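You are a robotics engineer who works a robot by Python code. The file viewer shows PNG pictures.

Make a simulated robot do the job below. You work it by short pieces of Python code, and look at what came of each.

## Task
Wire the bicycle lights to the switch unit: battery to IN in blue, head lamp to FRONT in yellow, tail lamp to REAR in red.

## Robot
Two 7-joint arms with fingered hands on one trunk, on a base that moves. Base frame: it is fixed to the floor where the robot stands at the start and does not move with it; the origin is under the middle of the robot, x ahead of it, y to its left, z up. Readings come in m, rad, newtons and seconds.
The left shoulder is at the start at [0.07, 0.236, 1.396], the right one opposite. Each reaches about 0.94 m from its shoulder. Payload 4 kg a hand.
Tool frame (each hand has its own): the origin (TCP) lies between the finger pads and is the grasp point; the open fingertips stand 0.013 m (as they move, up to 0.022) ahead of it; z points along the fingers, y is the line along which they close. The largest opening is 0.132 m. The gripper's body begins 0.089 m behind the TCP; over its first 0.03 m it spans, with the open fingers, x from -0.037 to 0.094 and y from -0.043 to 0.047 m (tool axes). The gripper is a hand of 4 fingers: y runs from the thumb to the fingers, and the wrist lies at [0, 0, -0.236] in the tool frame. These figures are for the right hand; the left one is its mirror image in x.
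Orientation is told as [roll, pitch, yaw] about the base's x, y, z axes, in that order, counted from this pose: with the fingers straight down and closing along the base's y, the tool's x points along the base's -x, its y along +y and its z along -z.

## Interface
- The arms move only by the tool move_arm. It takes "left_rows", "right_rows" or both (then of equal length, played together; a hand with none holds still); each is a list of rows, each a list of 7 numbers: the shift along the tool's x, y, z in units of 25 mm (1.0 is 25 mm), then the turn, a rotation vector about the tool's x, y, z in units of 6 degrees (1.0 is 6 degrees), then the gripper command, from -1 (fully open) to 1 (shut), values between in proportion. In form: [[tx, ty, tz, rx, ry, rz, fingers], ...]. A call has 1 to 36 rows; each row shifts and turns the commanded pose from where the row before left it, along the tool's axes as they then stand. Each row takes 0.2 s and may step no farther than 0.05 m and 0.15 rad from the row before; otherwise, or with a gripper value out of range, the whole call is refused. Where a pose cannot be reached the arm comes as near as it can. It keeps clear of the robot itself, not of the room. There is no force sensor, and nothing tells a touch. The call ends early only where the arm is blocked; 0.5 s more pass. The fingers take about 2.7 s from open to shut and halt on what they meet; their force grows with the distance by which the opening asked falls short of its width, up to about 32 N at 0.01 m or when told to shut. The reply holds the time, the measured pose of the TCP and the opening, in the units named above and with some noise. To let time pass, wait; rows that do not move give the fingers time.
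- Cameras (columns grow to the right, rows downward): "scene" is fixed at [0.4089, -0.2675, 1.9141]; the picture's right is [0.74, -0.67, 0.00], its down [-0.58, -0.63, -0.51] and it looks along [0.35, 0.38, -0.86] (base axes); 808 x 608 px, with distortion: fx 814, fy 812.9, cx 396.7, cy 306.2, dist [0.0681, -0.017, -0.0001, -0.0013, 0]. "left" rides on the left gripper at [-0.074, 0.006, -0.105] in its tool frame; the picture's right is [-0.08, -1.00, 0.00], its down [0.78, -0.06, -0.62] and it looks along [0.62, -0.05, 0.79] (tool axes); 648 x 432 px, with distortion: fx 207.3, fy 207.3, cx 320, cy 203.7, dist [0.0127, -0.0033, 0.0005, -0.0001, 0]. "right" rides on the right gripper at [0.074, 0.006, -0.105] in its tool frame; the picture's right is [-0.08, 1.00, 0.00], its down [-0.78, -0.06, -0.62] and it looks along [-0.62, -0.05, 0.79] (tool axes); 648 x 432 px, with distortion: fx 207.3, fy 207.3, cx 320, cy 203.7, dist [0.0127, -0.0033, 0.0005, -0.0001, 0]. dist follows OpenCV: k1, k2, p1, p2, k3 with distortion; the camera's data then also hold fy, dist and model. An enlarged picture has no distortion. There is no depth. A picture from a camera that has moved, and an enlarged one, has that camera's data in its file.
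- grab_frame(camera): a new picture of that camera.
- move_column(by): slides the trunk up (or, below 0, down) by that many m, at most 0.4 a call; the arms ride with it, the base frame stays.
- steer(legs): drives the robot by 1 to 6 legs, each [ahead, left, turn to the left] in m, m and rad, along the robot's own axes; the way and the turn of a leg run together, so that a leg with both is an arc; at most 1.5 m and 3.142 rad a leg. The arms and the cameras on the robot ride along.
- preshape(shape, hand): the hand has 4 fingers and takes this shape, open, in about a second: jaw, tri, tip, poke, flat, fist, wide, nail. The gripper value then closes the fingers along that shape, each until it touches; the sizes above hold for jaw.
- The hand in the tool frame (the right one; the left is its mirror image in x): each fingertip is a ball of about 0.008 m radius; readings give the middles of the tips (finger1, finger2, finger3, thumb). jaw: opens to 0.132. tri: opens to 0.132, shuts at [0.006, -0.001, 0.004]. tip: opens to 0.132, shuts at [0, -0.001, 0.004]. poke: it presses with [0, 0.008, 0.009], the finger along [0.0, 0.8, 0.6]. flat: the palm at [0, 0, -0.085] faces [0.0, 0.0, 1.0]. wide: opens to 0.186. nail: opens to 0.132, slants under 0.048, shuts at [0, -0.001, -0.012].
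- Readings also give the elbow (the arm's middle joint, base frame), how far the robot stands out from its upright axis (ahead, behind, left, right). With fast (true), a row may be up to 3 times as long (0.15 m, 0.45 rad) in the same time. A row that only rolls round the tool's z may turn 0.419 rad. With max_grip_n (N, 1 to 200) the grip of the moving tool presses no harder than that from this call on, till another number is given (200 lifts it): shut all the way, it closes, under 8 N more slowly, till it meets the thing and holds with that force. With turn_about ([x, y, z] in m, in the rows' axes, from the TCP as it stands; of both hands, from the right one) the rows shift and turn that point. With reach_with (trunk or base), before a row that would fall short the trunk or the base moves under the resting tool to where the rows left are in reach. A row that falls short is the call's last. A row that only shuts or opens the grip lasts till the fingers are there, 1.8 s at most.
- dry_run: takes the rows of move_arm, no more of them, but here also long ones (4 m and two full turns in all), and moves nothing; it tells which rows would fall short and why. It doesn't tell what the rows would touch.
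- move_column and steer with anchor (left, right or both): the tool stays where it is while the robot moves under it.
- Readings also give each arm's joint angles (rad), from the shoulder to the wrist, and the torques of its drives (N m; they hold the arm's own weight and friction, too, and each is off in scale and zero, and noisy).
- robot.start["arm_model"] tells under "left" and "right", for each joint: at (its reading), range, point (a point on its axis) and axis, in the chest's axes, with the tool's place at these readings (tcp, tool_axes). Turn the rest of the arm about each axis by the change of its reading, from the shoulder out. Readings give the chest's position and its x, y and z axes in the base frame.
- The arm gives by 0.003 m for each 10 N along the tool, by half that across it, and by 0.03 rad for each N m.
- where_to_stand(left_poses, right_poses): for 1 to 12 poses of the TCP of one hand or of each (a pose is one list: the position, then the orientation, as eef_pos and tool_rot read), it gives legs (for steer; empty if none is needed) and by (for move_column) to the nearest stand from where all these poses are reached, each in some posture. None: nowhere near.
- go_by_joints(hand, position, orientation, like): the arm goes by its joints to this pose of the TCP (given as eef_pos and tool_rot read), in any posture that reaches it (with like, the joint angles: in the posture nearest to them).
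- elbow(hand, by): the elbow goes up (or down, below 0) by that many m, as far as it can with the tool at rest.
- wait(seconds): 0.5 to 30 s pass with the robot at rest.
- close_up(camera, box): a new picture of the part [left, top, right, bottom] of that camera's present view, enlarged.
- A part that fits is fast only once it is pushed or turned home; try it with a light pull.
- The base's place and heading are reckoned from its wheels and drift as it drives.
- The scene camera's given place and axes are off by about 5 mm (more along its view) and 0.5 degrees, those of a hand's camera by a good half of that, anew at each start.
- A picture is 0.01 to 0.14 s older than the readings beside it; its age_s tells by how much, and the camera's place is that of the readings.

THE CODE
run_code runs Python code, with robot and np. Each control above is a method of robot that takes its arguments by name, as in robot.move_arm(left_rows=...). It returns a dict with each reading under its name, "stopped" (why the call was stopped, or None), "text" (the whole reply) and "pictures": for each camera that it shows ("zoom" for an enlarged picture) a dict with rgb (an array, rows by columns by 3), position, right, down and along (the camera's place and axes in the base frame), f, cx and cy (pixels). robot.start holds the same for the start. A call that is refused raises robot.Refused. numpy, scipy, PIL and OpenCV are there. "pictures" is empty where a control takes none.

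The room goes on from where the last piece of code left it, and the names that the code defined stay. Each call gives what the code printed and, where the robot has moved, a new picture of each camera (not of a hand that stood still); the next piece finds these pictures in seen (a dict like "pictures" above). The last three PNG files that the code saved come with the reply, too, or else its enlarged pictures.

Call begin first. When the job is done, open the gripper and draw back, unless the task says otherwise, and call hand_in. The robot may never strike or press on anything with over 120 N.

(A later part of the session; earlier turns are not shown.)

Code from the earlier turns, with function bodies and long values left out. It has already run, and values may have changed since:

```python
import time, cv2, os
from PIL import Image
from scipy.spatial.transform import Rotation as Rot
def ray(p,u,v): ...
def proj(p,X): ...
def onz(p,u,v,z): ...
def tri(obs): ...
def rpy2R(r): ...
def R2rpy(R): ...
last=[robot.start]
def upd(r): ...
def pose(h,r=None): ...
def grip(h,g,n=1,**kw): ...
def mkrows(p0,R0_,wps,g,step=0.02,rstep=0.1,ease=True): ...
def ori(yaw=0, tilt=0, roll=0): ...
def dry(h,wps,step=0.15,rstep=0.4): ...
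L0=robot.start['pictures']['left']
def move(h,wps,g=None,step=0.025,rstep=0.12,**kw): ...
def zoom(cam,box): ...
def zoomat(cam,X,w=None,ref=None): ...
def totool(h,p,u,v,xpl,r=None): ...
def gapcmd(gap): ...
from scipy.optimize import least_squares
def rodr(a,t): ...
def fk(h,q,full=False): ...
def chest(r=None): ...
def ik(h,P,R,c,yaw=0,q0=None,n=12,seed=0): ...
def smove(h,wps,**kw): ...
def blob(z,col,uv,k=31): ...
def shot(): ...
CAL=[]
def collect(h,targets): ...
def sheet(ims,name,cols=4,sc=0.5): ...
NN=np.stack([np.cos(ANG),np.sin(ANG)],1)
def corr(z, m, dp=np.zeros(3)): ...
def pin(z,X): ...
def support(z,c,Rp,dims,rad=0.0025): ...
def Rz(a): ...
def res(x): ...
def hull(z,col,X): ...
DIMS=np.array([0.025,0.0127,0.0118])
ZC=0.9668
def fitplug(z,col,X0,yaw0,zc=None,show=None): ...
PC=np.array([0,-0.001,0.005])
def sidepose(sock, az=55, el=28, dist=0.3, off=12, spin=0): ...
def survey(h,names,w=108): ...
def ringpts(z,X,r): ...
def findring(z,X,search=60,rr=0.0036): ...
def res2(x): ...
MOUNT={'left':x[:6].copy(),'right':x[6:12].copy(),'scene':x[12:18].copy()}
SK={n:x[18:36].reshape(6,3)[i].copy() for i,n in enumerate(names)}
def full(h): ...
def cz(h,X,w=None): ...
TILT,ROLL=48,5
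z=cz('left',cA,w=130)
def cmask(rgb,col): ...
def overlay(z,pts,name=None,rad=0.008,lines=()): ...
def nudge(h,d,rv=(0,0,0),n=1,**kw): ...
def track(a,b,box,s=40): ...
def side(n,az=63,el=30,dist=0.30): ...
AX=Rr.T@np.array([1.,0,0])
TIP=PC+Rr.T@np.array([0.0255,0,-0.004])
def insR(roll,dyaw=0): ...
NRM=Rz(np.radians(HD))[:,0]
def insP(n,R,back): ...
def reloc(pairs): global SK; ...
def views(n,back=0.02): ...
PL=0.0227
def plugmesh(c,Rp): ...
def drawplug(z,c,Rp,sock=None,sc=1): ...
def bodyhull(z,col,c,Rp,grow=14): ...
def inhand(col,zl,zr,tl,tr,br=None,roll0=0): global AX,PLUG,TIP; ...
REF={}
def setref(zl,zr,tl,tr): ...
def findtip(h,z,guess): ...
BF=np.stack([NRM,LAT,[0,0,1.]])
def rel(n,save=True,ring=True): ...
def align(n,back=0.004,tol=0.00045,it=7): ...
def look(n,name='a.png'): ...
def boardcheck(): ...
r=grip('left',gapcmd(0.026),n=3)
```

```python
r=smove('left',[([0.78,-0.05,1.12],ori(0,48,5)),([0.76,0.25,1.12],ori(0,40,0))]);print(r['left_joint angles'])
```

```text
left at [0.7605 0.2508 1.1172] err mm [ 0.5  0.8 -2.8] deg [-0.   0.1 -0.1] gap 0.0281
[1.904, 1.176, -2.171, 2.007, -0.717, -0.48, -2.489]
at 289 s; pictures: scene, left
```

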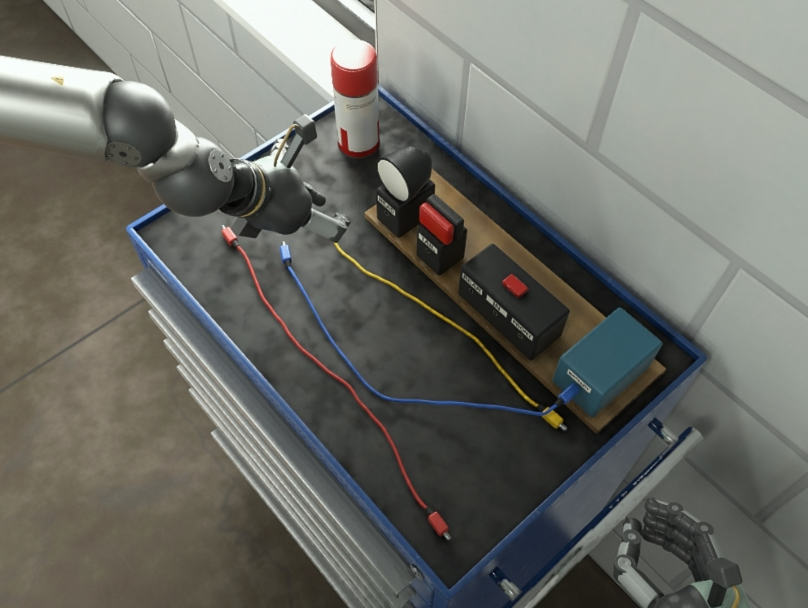

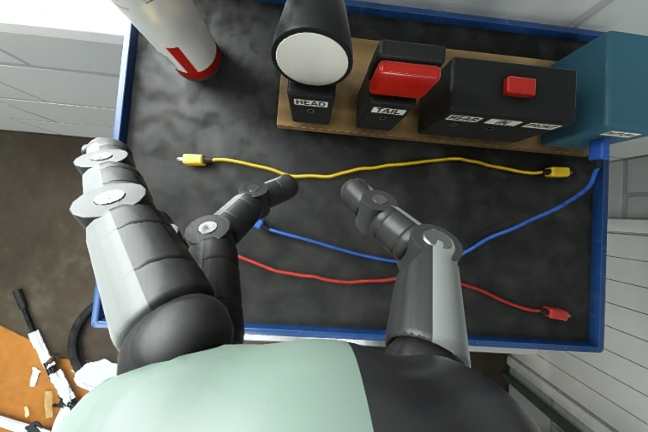

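```python
DY=6;BACK=0.0055
def hover(col,X,yaw,gap=0.028,tilt=TILT,roll=ROLL,via=()):
    Rg=ori(np.degrees(yaw)+DY,tilt,roll);ax=Rz(yaw)[:,0]
    if abs(last[0]['left_finger_gap']-gap)>0.0035: grip('left',gapcmd(gap),n=2)
    r=smove('left',[*via,(X+[0,0,0.09]-0.01*ax-Rg@PC,Rg),(X+[0,0,0.03]-0.005*ax-Rg@PC,Rg)]);print(r['left_joint angles'])
    z=cz('left',X,w=140);return fitplug(z,col,X,yaw,show='b.png')
Sc=corr(seen['scene'],MOUNT['scene']);X=onz(Sc,286,254,ZC)
z=cz('scene',X);cB,yB=fitplug(z,'blue',X,1.0,show='a.png')
cB,yB=hover('blue',cB,yB)
```

```text
Traceback (most recent call last):
  File "code66", line 8, in <module>
    z=cz('scene',X);cB,yB=fitplug(z,'blue',X,1.0,show='a.png')
                          ~~~~~~~^^^^^^^^^^^^^^^^^^^^^^^^^^^^^
  File "code25", line 2, in fitplug
    hl=hull(z,col,X0);so=np.max(hl@NN.T,0);zc=ZC if zc is None else zc
                                ~~^~~~~
ValueError: matmul: Input operand 0 does not have enough dimensions (has 0, gufunc core with signature (n?,k),(k,m?)->(n?,m?) requires 1)
at 289 s; pictures: 511_zoom.png
```

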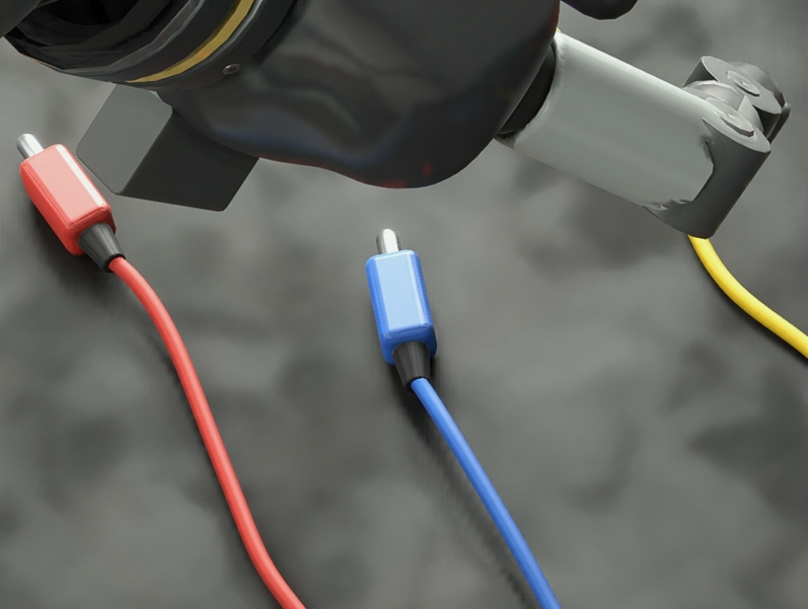

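```python
def cmask(rgb,col):
    r,g,b=[rgb[...,i].astype(int) for i in range(3)]
    if col=='blue': return (b-r>30)&(b>60)&(b-g>18)&((b>1.3*g)|(b>165))
    if col=='yellow': return (np.minimum(r,g)-b>30)&(g>70)&(g>0.72*r)
    if col=='red': return (r-np.maximum(g,b)>35)&(r>70)&(g-b<22)
cB,yB=fitplug(z,'blue',X,1.0,show='a.png')
cB,yB=hover('blue',cB,yB)
```

```text
plug [0.7327 0.33  ] yaw 61.7 rms px 2.6
left at [0.7302 0.3228 1.0025] err mm [1.9 0.4 2.3] deg [-0.3 -0.  -0. ] gap 0.0281
[1.635, 0.408, -2.407, 1.461, -1.381, -0.452, -0.812]
plug [0.7313 0.3309] yaw 61.0 rms px 0.7
at 292 s; pictures: scene, left, a.png, b.png
```

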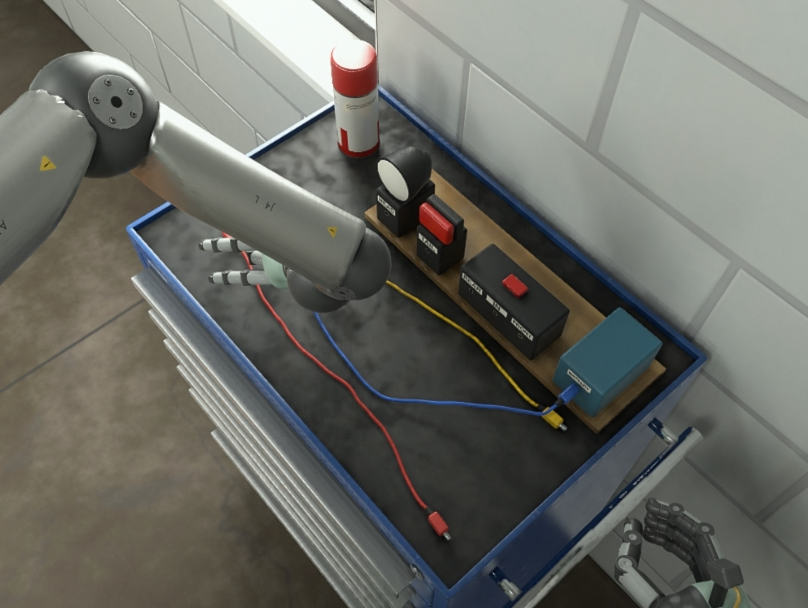

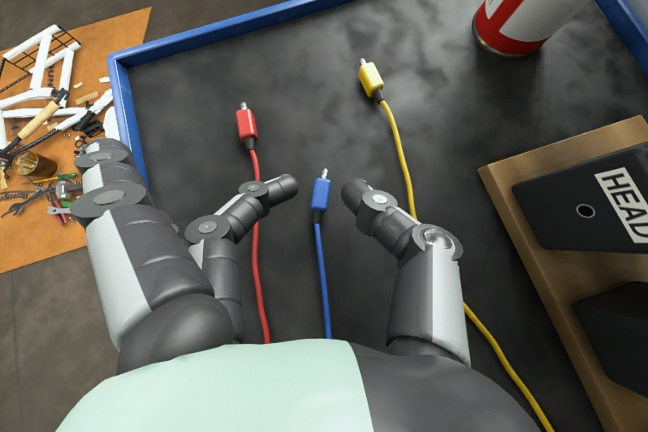

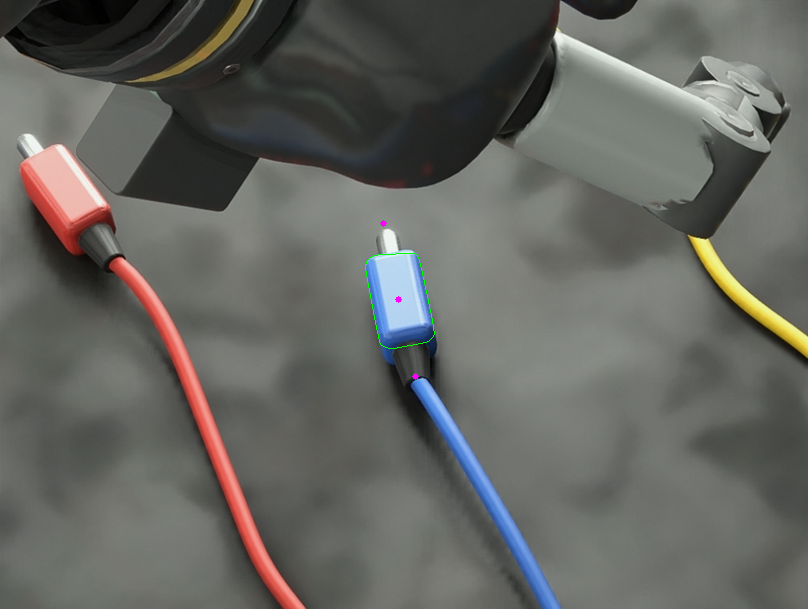

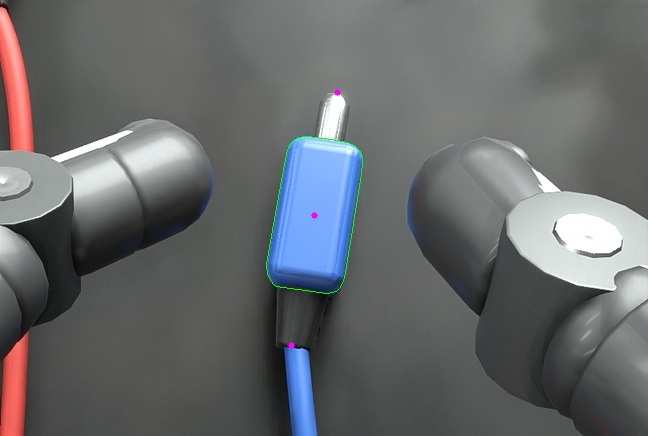

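```python
def pick(col,c,yaw,tilt=TILT,roll=ROLL,dy=None,back=None,zp=0.9706,force=25):
    dy=DY if dy is None else dy;back=BACK if back is None else back
    Rg=ori(np.degrees(yaw)+dy,tilt,roll);ax=Rz(yaw)[:,0]
    T=c-back*ax;T[2]=zp
    r=smove('left',[(T+[0,0,0.006]-Rg@PC,Rg)],step=0.008)
    z=cz('left',c,w=140);c,yaw=fitplug(z,col,c,yaw);ax=Rz(yaw)[:,0]
    P,R=pose('left');T=c-back*ax;T[2]=zp;e=T-(P+R@PC)
    nudge('left',[e[0],e[1],e[2]*0.3],n=1);r=nudge('left',[0,0,e[2]*0.7],n=2)
    z=cz('left',c,w=140);c,yaw=fitplug(z,col,c,yaw);P,R=pose('left')
    print('pinch rel plug mm',np.round(Rz(yaw).T@(P+R@PC-c)*1000,1),'TCP z',P[2],r['left_joint torques'])
    r=grip('left',1,n=4,max_grip_n=8);r=grip('left',1,n=2,max_grip_n=force);print(r['left_fingertips'],r['left_finger_gap'])
    r=nudge('left',[0,0,0.04],n=5);P,R=pose('left');print('gap',r['left_finger_gap'])
    z2=cz('left',P+R@PC,w=140);sheet([z['rgb'],z2['rgb']],'a.png',cols=2,sc=1)
pick('blue',cB,yB)
```

```text
left at [0.7264 0.3223 0.9794] err mm [-0.2 -0.6 -0.6] deg [ 0.  -0.2  0.3] gap 0.0281
plug [0.7308 0.3311] yaw 61.3 rms px 0.9
plug [0.7306 0.3319] yaw 61.2 rms px 0.9
pinch rel plug mm [-6.3 -0.7  4.9] TCP z 0.9751 [17.12, -1.21, 3.07, 0.62, -0.09, 0.22, -0.24]
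[[-0.0226, 0.0791, 0.0029], [0.0001, 0.0104, 0.0042], [0.0231, 0.0866, -0.0006], [-0.0007, -0.0139, 0.0032]] 0.0094
gap 0.0087
at 299 s; pictures: scene, left, a.png
```

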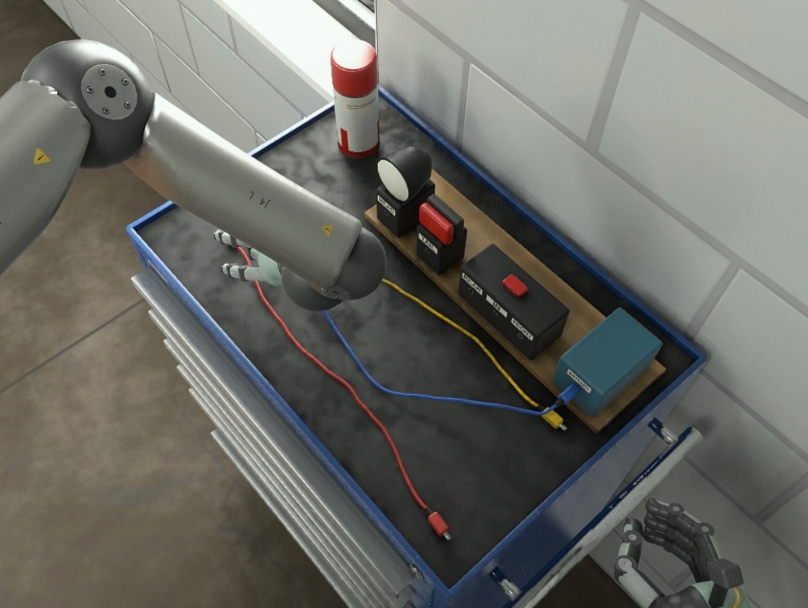

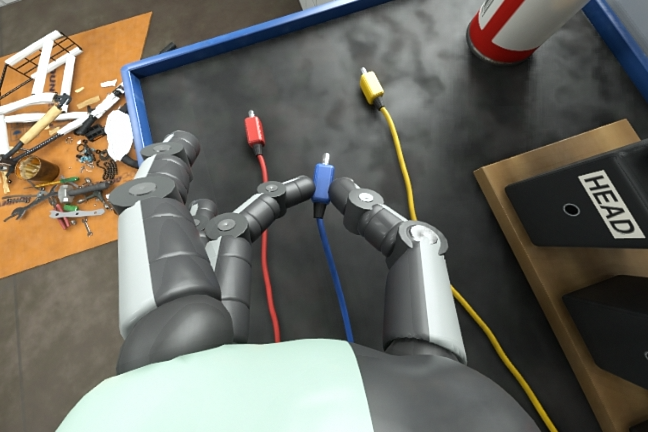

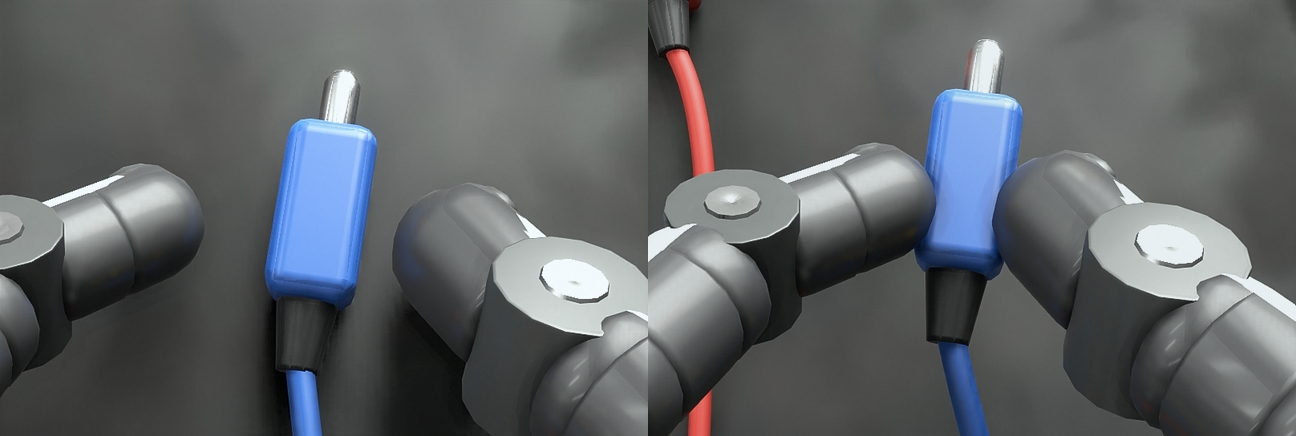

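```python
def guess(dy=None,back=None,tilt=TILT,roll=ROLL):
    global AX,TIP
    Rr=ori(DY if dy is None else dy,tilt,roll);AX=Rr.T@np.array([1.,0,0]);TIP=PC+Rr.T@np.array([PL+(BACK if back is None else back)+0.0005,0,-0.0045])
guess();Ri=insR(10)
r=smove('left',[([0.70,0.27,1.03],ori(35,TILT,6)),([0.70,0.16,1.03],ori(5,TILT,8)),([0.75,0.07,1.025],Ri),(insP('in',Ri,0.02),Ri)],step=0.012,rstep=0.06);print(r['left_joint angles'])
side('in')
def views(n):
    P,R=pose('left');X=P+R@(TIP-0.017*AX)
    zl,zr=cz('left',X,w=108),cz('right',P+R@TIP)
    print('guess px',pin(zl,P+R@TIP)[0],pin(zr,P+R@TIP)[0])
    Image.fromarray(zl['rgb']).save('a.png');Image.fromarray(zr['rgb']).save('b.png');return zl,zr
zl,zr=views('in')
```

```text
left at [0.8092 0.0495 1.0142] err mm [ 0.5 -0.8 -2.8] deg [ 0.3 -0.1 -0.2] gap 0.0086
[1.527, 0.386, -2.08, 1.669, -0.967, -0.953, -1.913]
right at [ 0.771  -0.1145  1.0517] err mm [1.6 2.3 0.6] deg [-0.1 -0.  -0.1] gap 0.0047
guess px [[348.2562  75.7449]] [[323.8583 217.14  ]]
at 309 s; pictures: scene, right, left, a.png, b.png
```

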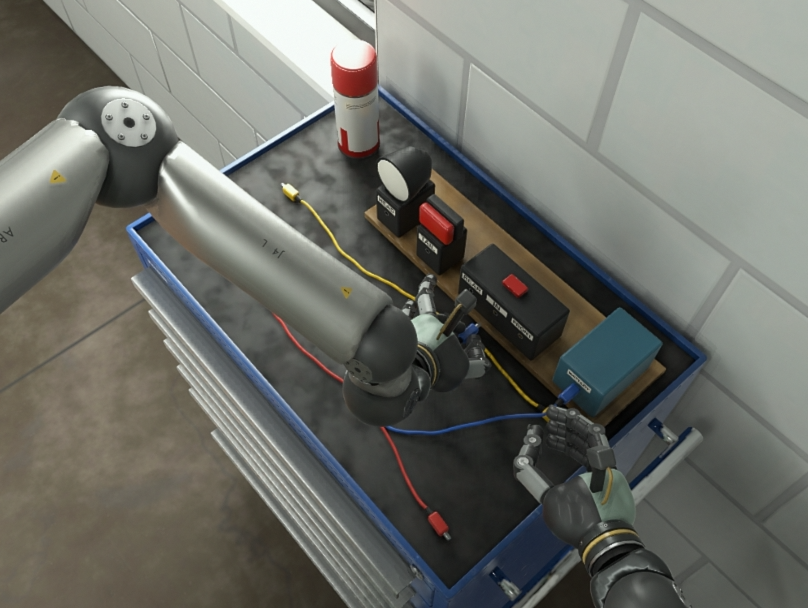

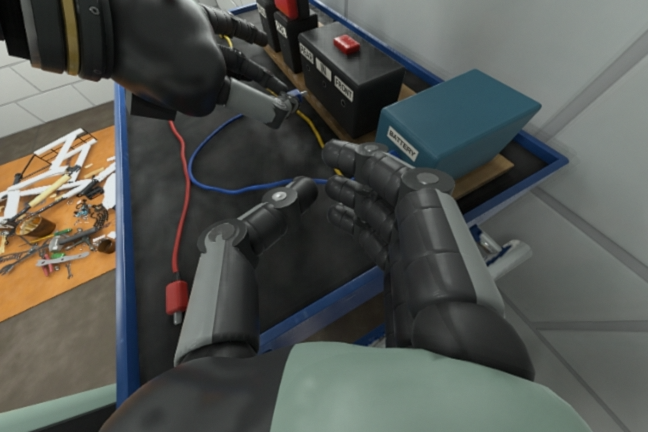

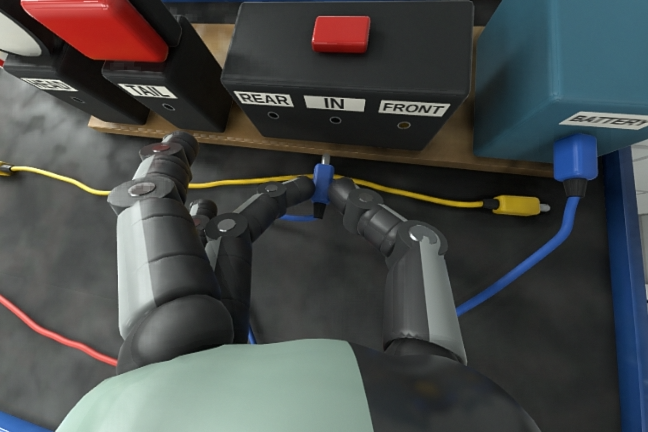

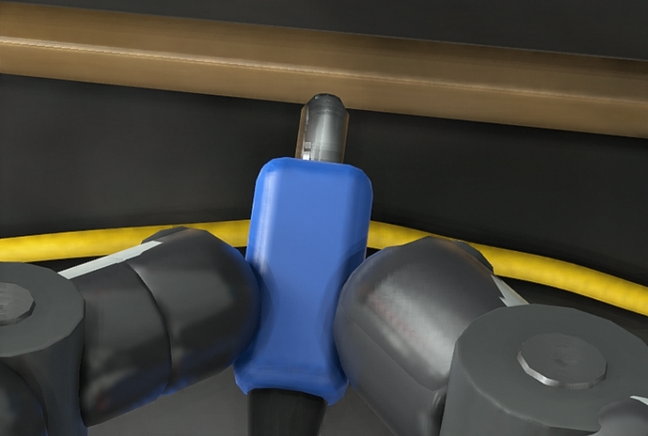

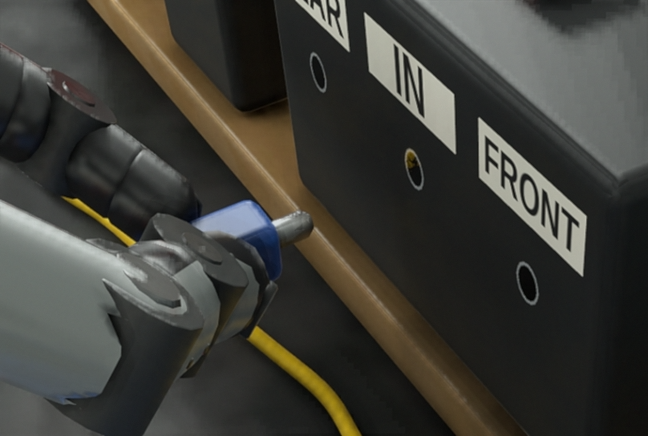

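```python
inhand('blue',zl,zr,(326,97),(311,222),(276,233))
```

```text
tri err [0.0001, 0.0001] TIP [-0.0133 -0.0022  0.0289] centre [ 0.0002 -0.0005  0.0107] yaw 1.6 pitch up -5.5 turn [-0.7  5.7  2.3] rms 0.61
at 309 s; pictures: a.png, b.png
```

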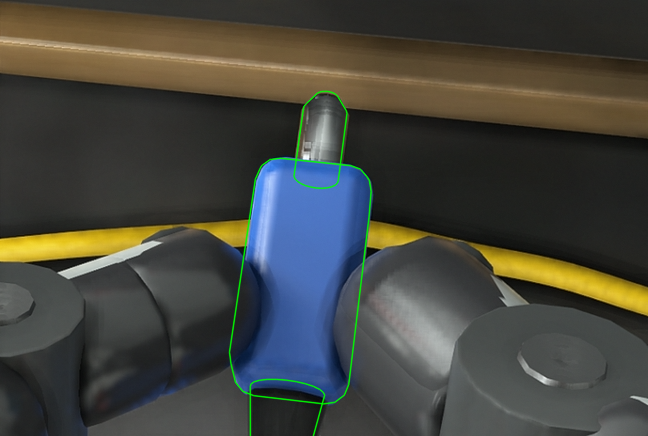

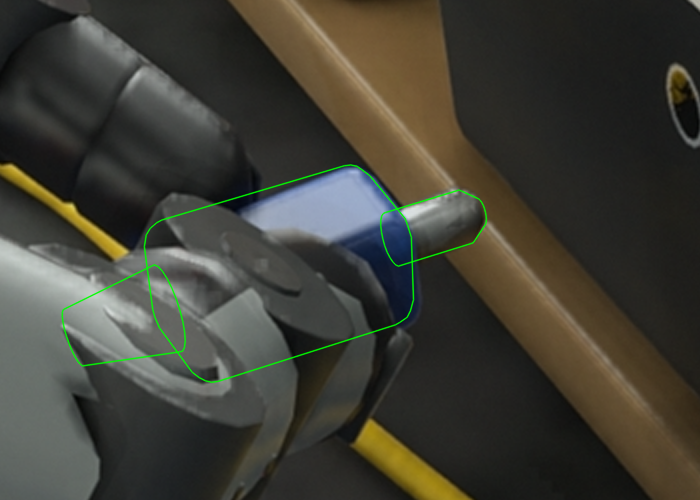

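```python
Ri=insR(10)
r=smove('left',[(insP('in',Ri,0.016),Ri)],step=0.004,rstep=0.04)
zl,zr=views('in')
```

```text
left at [0.8128 0.0494 1.016 ] err mm [-1.1 -0.   0.5] deg [ 0.1 -0.3  0.2] gap 0.0086
guess px [[342.0948  81.8894]] [[323.8495 217.0396]]
at 310 s; pictures: scene, left, a.png, b.png
```

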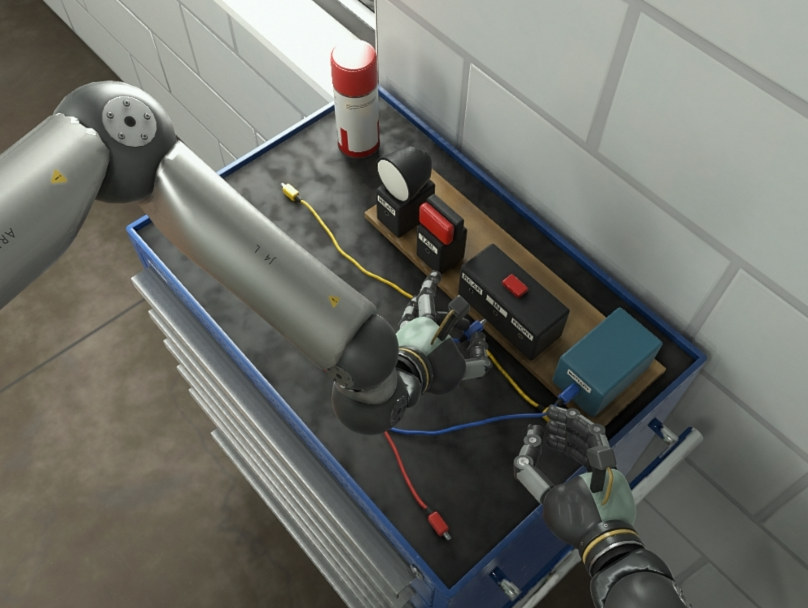

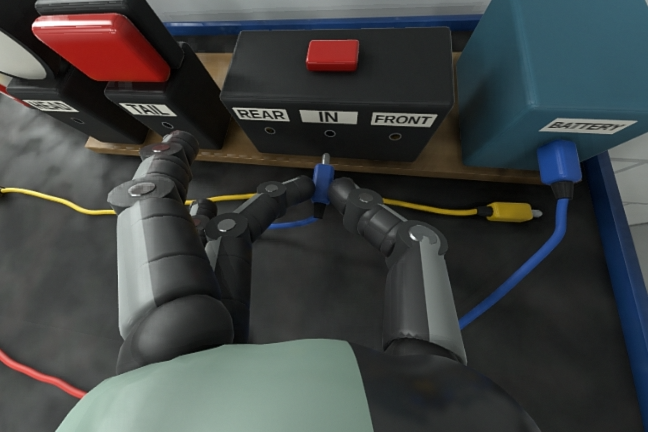

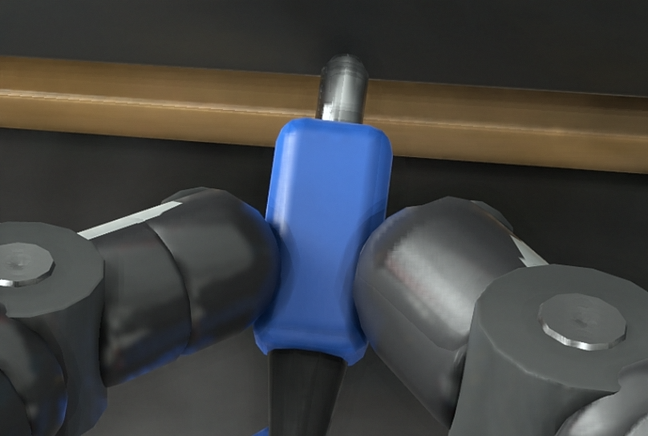

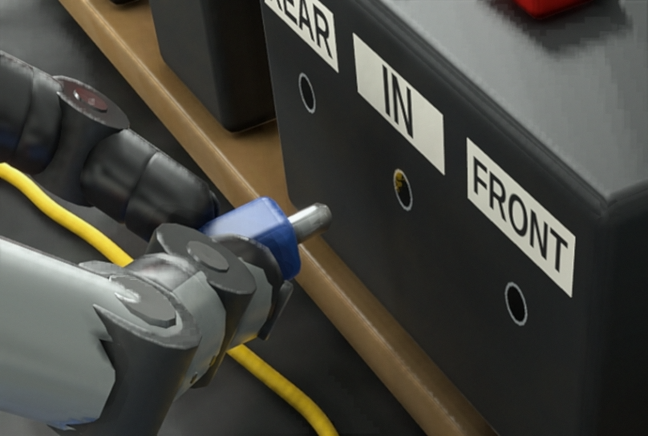

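```python
Lc=corr(L0,MOUNT['left']);P0_,R0_=pose('left',robot.start)
CM=R0_.T@np.stack([Lc['right'],Lc['down'],Lc['along']],1);TM=R0_.T@(Lc['position']-P0_);print(TM)
def hpose(z):
    R=np.stack([z['right'],z['down'],z['along']],1)@np.linalg.inv(CM);R=Rot.from_matrix(R).as_matrix();return z['position']-R@TM,R
print(hpose(zl)[0]-pose('left')[0],np.degrees(Rot.from_matrix(hpose(zl)[1]@pose('left')[1].T).as_rotvec()))
def inhand(col,zl,zr,tl,tr,br=None,roll0=0):
    global TIP,AX,PLUG
    P,R=hpose(zl);tip,e=tri([(zl,*tl),(zr,*tr)]);a=R@AX
    y=np.cross(R@ori(4,TILT,ROLL).T@np.array([0,0,1.]),a);y/=np.linalg.norm(y);R0p=np.stack([a,y,np.cross(a,y)],1)@rodr(np.array([1.,0,0]),roll0)
    x=np.zeros(9)
    def un(x):
        Rp=R0p@Rot.from_rotvec(x[3:6]).as_matrix();return tip+x[:3]-PL*Rp[:,0],Rp
    for it in range(2):
        c,Rp=un(x);sl=np.max(bodyhull(zl,col,c,Rp,22)@NN.T,0);sr=np.max(bodyhull(zr,col,c+x[6:9],Rp,10)@NN.T,0)
        def f(x):
            c,Rp=un(x);t=c+PL*Rp[:,0];d=x[6:9]
            rr=support(zr,c+d,Rp,DIMS)-sr;rr=np.where(rr>0,1.5*np.tanh(rr/1.5)*0.6,rr)
            o=[(support(zl,c,Rp,DIMS)-sl)/2.5,rr/1.5,(pin(zl,t)[0][0]-tl)/1.5,(pin(zr,t+d)[0][0]-tr)/1.0,d/0.001,x[3:6]/[0.15,0.15,0.15]]
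            if br is not None:
                u=pin(zr,np.array([t+d,t+d-0.01*Rp[:,0]]))[0];n=(u[1]-u[0])[::-1]*[1,-1];n/=np.linalg.norm(n);o.append([(np.array(br)-u[0])@n/0.7])
            return np.concatenate(o)
        s=least_squares(f,x,x_scale=[.001]*3+[.05]*3+[.001]*3,loss='soft_l1');x=s.x
    c,Rp=un(x);TIP=R.T@(c+PL*Rp[:,0]-P);AX=R.T@Rp[:,0];PLUG=(R.T@(c-P),R.T@Rp)
    a=Rp[:,0];print('tri err',e,'TIP',TIP,'centre',PLUG[0],'yaw',round(np.degrees(np.arctan2(a[1],a[0])),1),'pitch up',round(np.degrees(np.arcsin(a[2])),1),'turn',np.degrees(x[3:6]).round(1),'rms',np.std(s.fun).round(2))
    u,v=(pin(zr,c+0.008*a)[0][0]*2).astype(int);im=drawplug(zr,c+x[6:9],Rp,sc=2)
    sheet([drawplug(zl,c,Rp),im[max(v-218,0):v+218,max(u-324,0):u+324]],'b.png',cols=2,sc=1)
    REF['col']=col;setref(zl,zr,pin(zl,c+PL*a)[0][0],pin(zr,c+x[6:9]+PL*a)[0][0])
inhand('blue',zl,zr,(346,58),(329,214),(293,229))
def rel(n,save=True):
    P,R=pose('left');T=P+R@TIP
    zl=cz('left',T);zr=cz('right',SK[n]-0.012*NRM);P,R=hpose(zl);T=P+R@TIP;eq=[];ims=[];info=[]
    for h,z in (('l',zl),('r',zr)):
        t,v=findtip(h,z,pin(z,T)[0][0])
        uv,sc=findring(z,SK[n],search=27)
        o,d=ray(z,*uv);S=o+d*((SK[n]-o)@d);eq.append((z,S,t));info.append((round(v,2),round(sc)))
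        if h=='l': info.append(np.round(t-pin(z,T)[0][0],1))
        im=z['rgb'].copy();cv2.drawMarker(im,tuple(int(round(a)) for a in t),(0,255,0),0,10,1);cv2.drawMarker(im,tuple(int(round(a)) for a in uv),(255,0,255),0,10,1);ims.append(im)
    s=least_squares(lambda d:np.concatenate([(pin(z,S+d)[0][0]-t)*w for (z,S,t),w in zip(eq,(0.7,1))]),T-SK[n],x_scale=0.001)
    d=BF@s.x;print('tip-socket mm (in,left,up)',np.round(d*1000,2),'by readings',np.round(BF@(T-SK[n])*1000,1),'res px',np.round(np.abs(s.fun).max(),1),info)
    if save: sheet(ims,'a.png',cols=2,sc=1)
    if np.abs(s.fun).max()>4 or np.linalg.norm(s.x-(T-SK[n]))>0.005: raise RuntimeError('views disagree')
    return d
d=rel('in')
```

```text
[-0.0756  0.0067 -0.1017]
[-0.0012 -0.0009  0.0018] [ 0.0006 -0.0604  0.0734]
tri err [0.0008, 0.0008] TIP [-0.0151 -0.002   0.0318] centre [-0.0016 -0.0002  0.0137] yaw -0.7 pitch up 0.5 turn [-1.1 -0.1 -0.2] rms 0.79
tip-socket mm (in,left,up) [-16.43   0.46   0.32] by readings [-14.9  -0.3   2.3] res px 0.3 [(1.0, 72), array([-0.1,  0.1]), (0.99, 33)]
at 310 s; pictures: b.png, a.png
```

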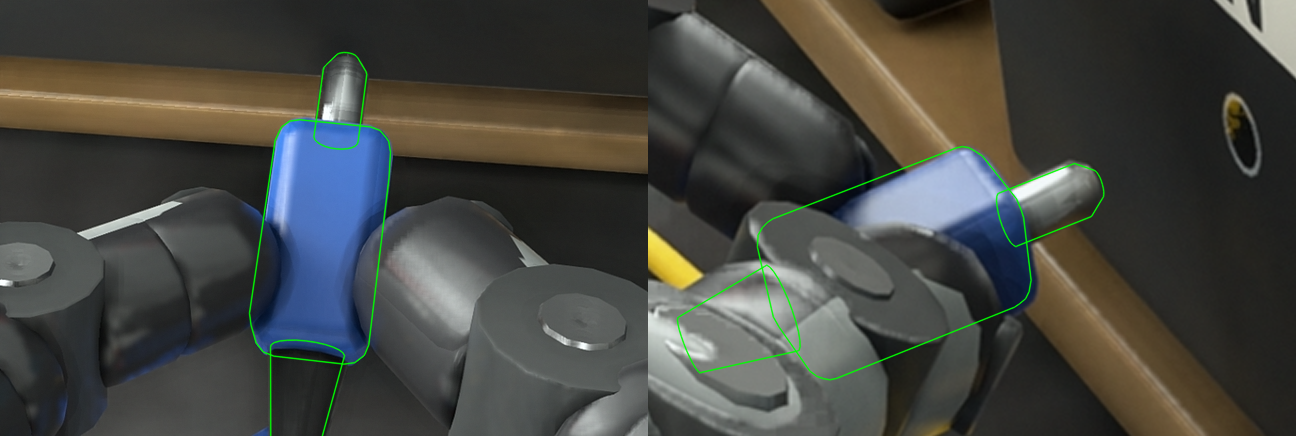

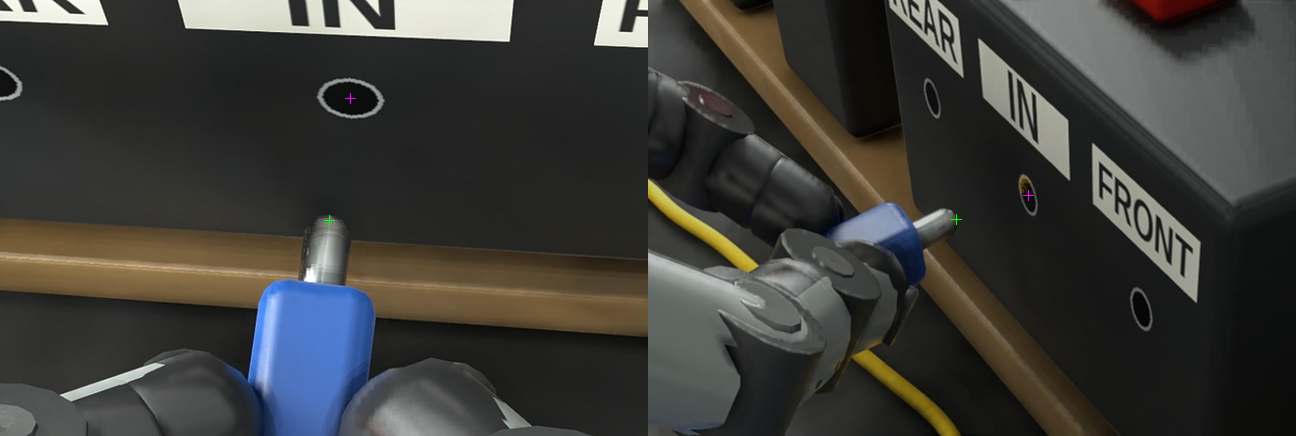

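```python
d=align('in',back=0.0035);print(last[0]['left_joint torques'])
if max(abs(d[1]),abs(d[2]))<0.0007:
    nudge('left',BF.T@np.array([0.004-d[0],-d[1],-d[2]+0.0003]),n=5);look('in','b.png')
```

```text
tip-socket mm (in,left,up) [-16.43   0.46   0.32] by readings [-14.9  -0.3   2.3] res px 0.3 [(1.0, 73), array([-0.1,  0.1]), (0.99, 35)]
tip-socket mm (in,left,up) [-4.23  0.34 -0.07] by readings [-4.   0.8 -0. ] res px 0.2 [(0.99, 63), array([-0.1, -1. ]), (0.92, 30)]
[21.35, -0.49, 6.28, 1.42, 0.34, -0.81, -0.13]
tip by readings [4.6 0.1 1.8] torq [21.97, -0.8, 6.59, -0.67, 0.44, -1.07, -0.06] idle [-0.023, 0.0774, 0.0038]
at 312 s; pictures: scene, left, a.png, b.png
```

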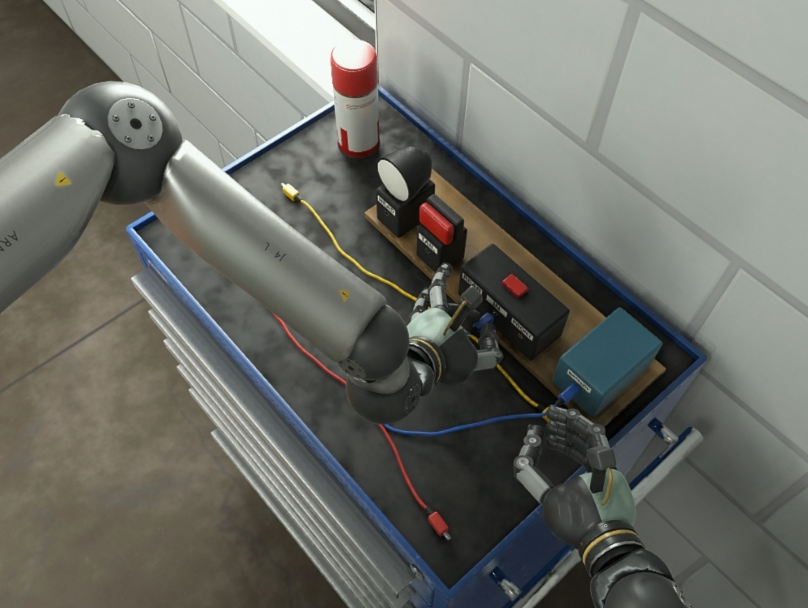

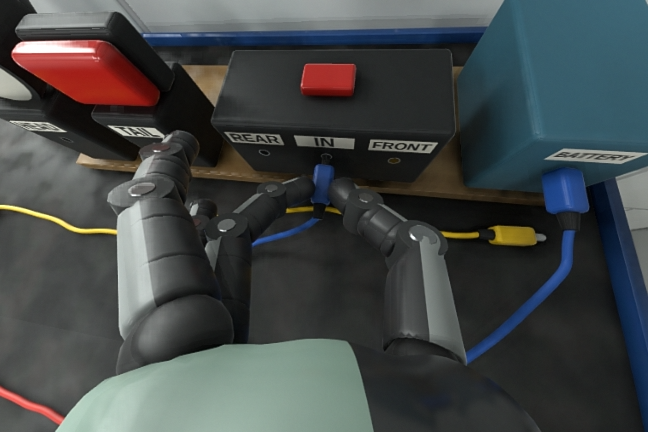

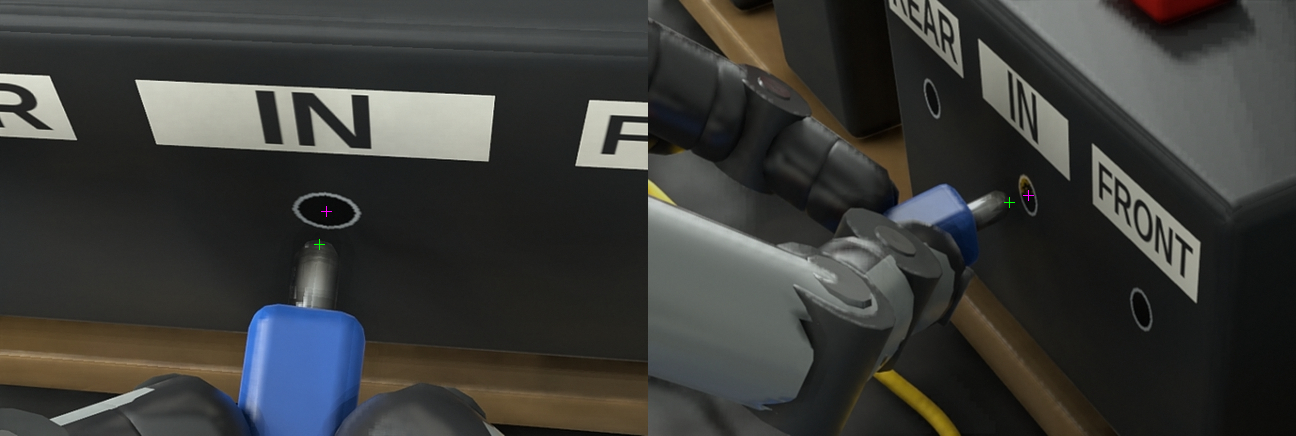

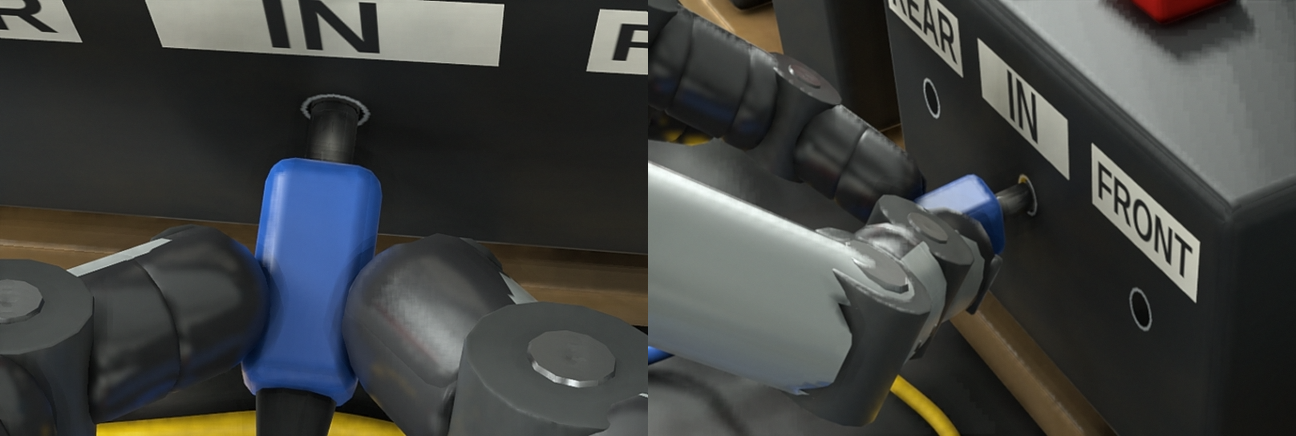

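```python
def push(n,steps):
    ims=[]
    for s in steps:
        nudge('left',BF.T@np.array([s,0,0]),n=max(2,int(abs(s)/0.0013)));a,b=look(n);ims+= [a['rgb'][40:340,130:530],b['rgb'][60:360,150:550]]
    sheet(ims,'a.png',cols=4,sc=1)
push('in',[0.005,0.004,0.003,0.002])
```

```text
tip by readings [ 7.1 -0.6  0.7] torq [23.59, -0.49, 7.08, -1.5, 0.75, -1.39, -0.19] idle [-0.023, 0.0774, 0.0038]
tip by readings [ 9.4 -0.5  1.2] torq [24.12, -0.89, 7.45, -2.78, 1.15, -1.65, -0.15] idle [-0.023, 0.0774, 0.0038]
tip by readings [13.9 -0.2  1. ] torq [24.82, 0.47, 6.94, -2.7, 1.11, -1.63, -0.14] idle [-0.023, 0.0774, 0.0038]
tip by readings [13.9  0.   0.7] torq [25.57, -0.1, 6.88, -3.29, 1.13, -1.75, -0.24] idle [-0.023, 0.0774, 0.0038]
at 315 s; pictures: scene, left, a.png
```

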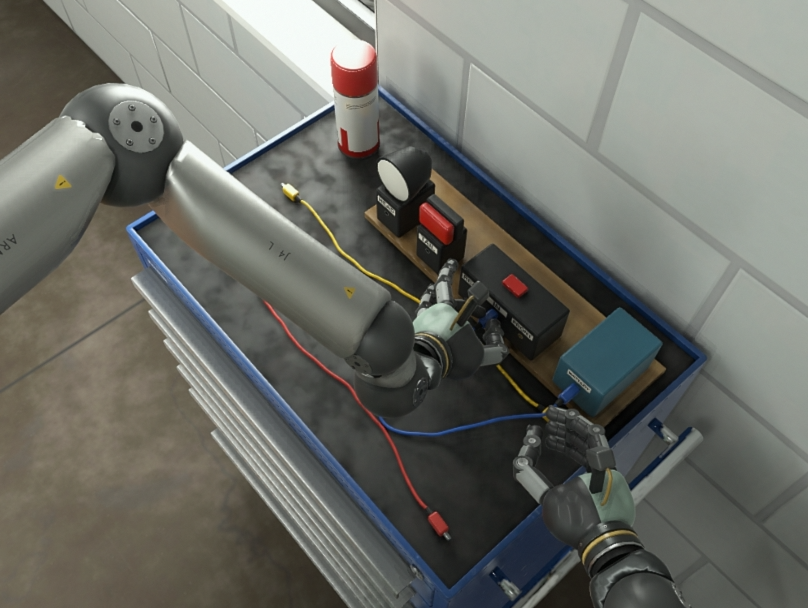

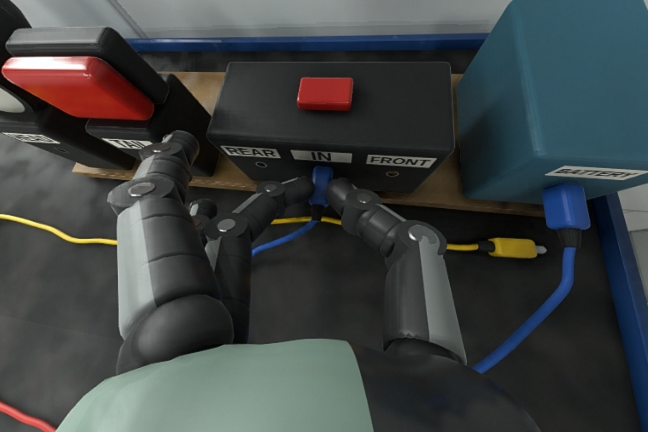

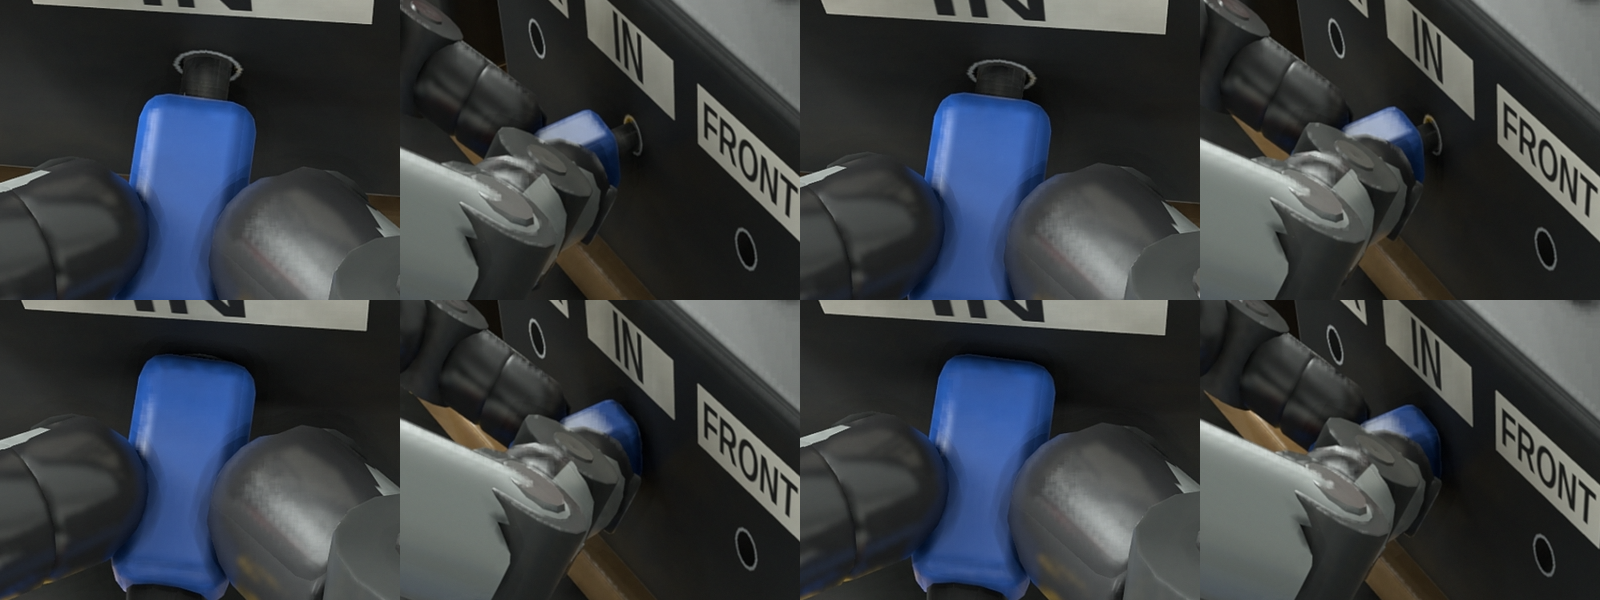

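```python
push('in',[0.0015,-0.0105,0.0075,-0.0045])
def release(n):
    r=grip('left',gapcmd(0.024),n=3)
    nudge('left',BF.T@np.array([-0.006,0,0.013]),n=3)
    nudge('left',BF.T@np.array([-0.012,0,0.03]),n=3)
    look(n,'b.png')
release('in')
TMs=[]
for c in CAL:
    z=corr(c['z'],MOUNT['left']);TMs.append(c['R'].T@(z['position']-c['P']))
print(np.mean(TMs,0),np.std(TMs,0))
```

```text
tip by readings [14.4 -0.3  0.7] torq [25.01, -0.28, 7.07, -4.73, 1.34, -1.78, -0.22] idle [-0.023, 0.0774, 0.0038]
tip by readings [13.2  0.7  1.1] torq [20.07, 0.15, 5.32, 1.85, -0.06, -0.56, -0.11] idle [-0.023, 0.0774, 0.0038]
tip by readings [13.7 -1.2  0.2] torq [22.42, -0.46, 6.25, -1.34, 0.79, -1.13, -0.11] idle [-0.023, 0.0774, 0.0038]
tip by readings [13.4 -0.9  0.3] torq [20.39, 0.0, 5.18, -0.11, 0.35, -0.77, -0.09] idle [-0.023, 0.0774, 0.0038]
tip by readings [-5.9  0.9 43.7] torq [20.71, -1.05, 6.81, 0.99, 0.21, -0.92, -0.06] idle [-0.0233, 0.1036, -0.0115]
[-0.0745  0.0067 -0.1031] [0.001  0.0012 0.001 ]
at 325 s; pictures: scene, left, a.png, b.png
```

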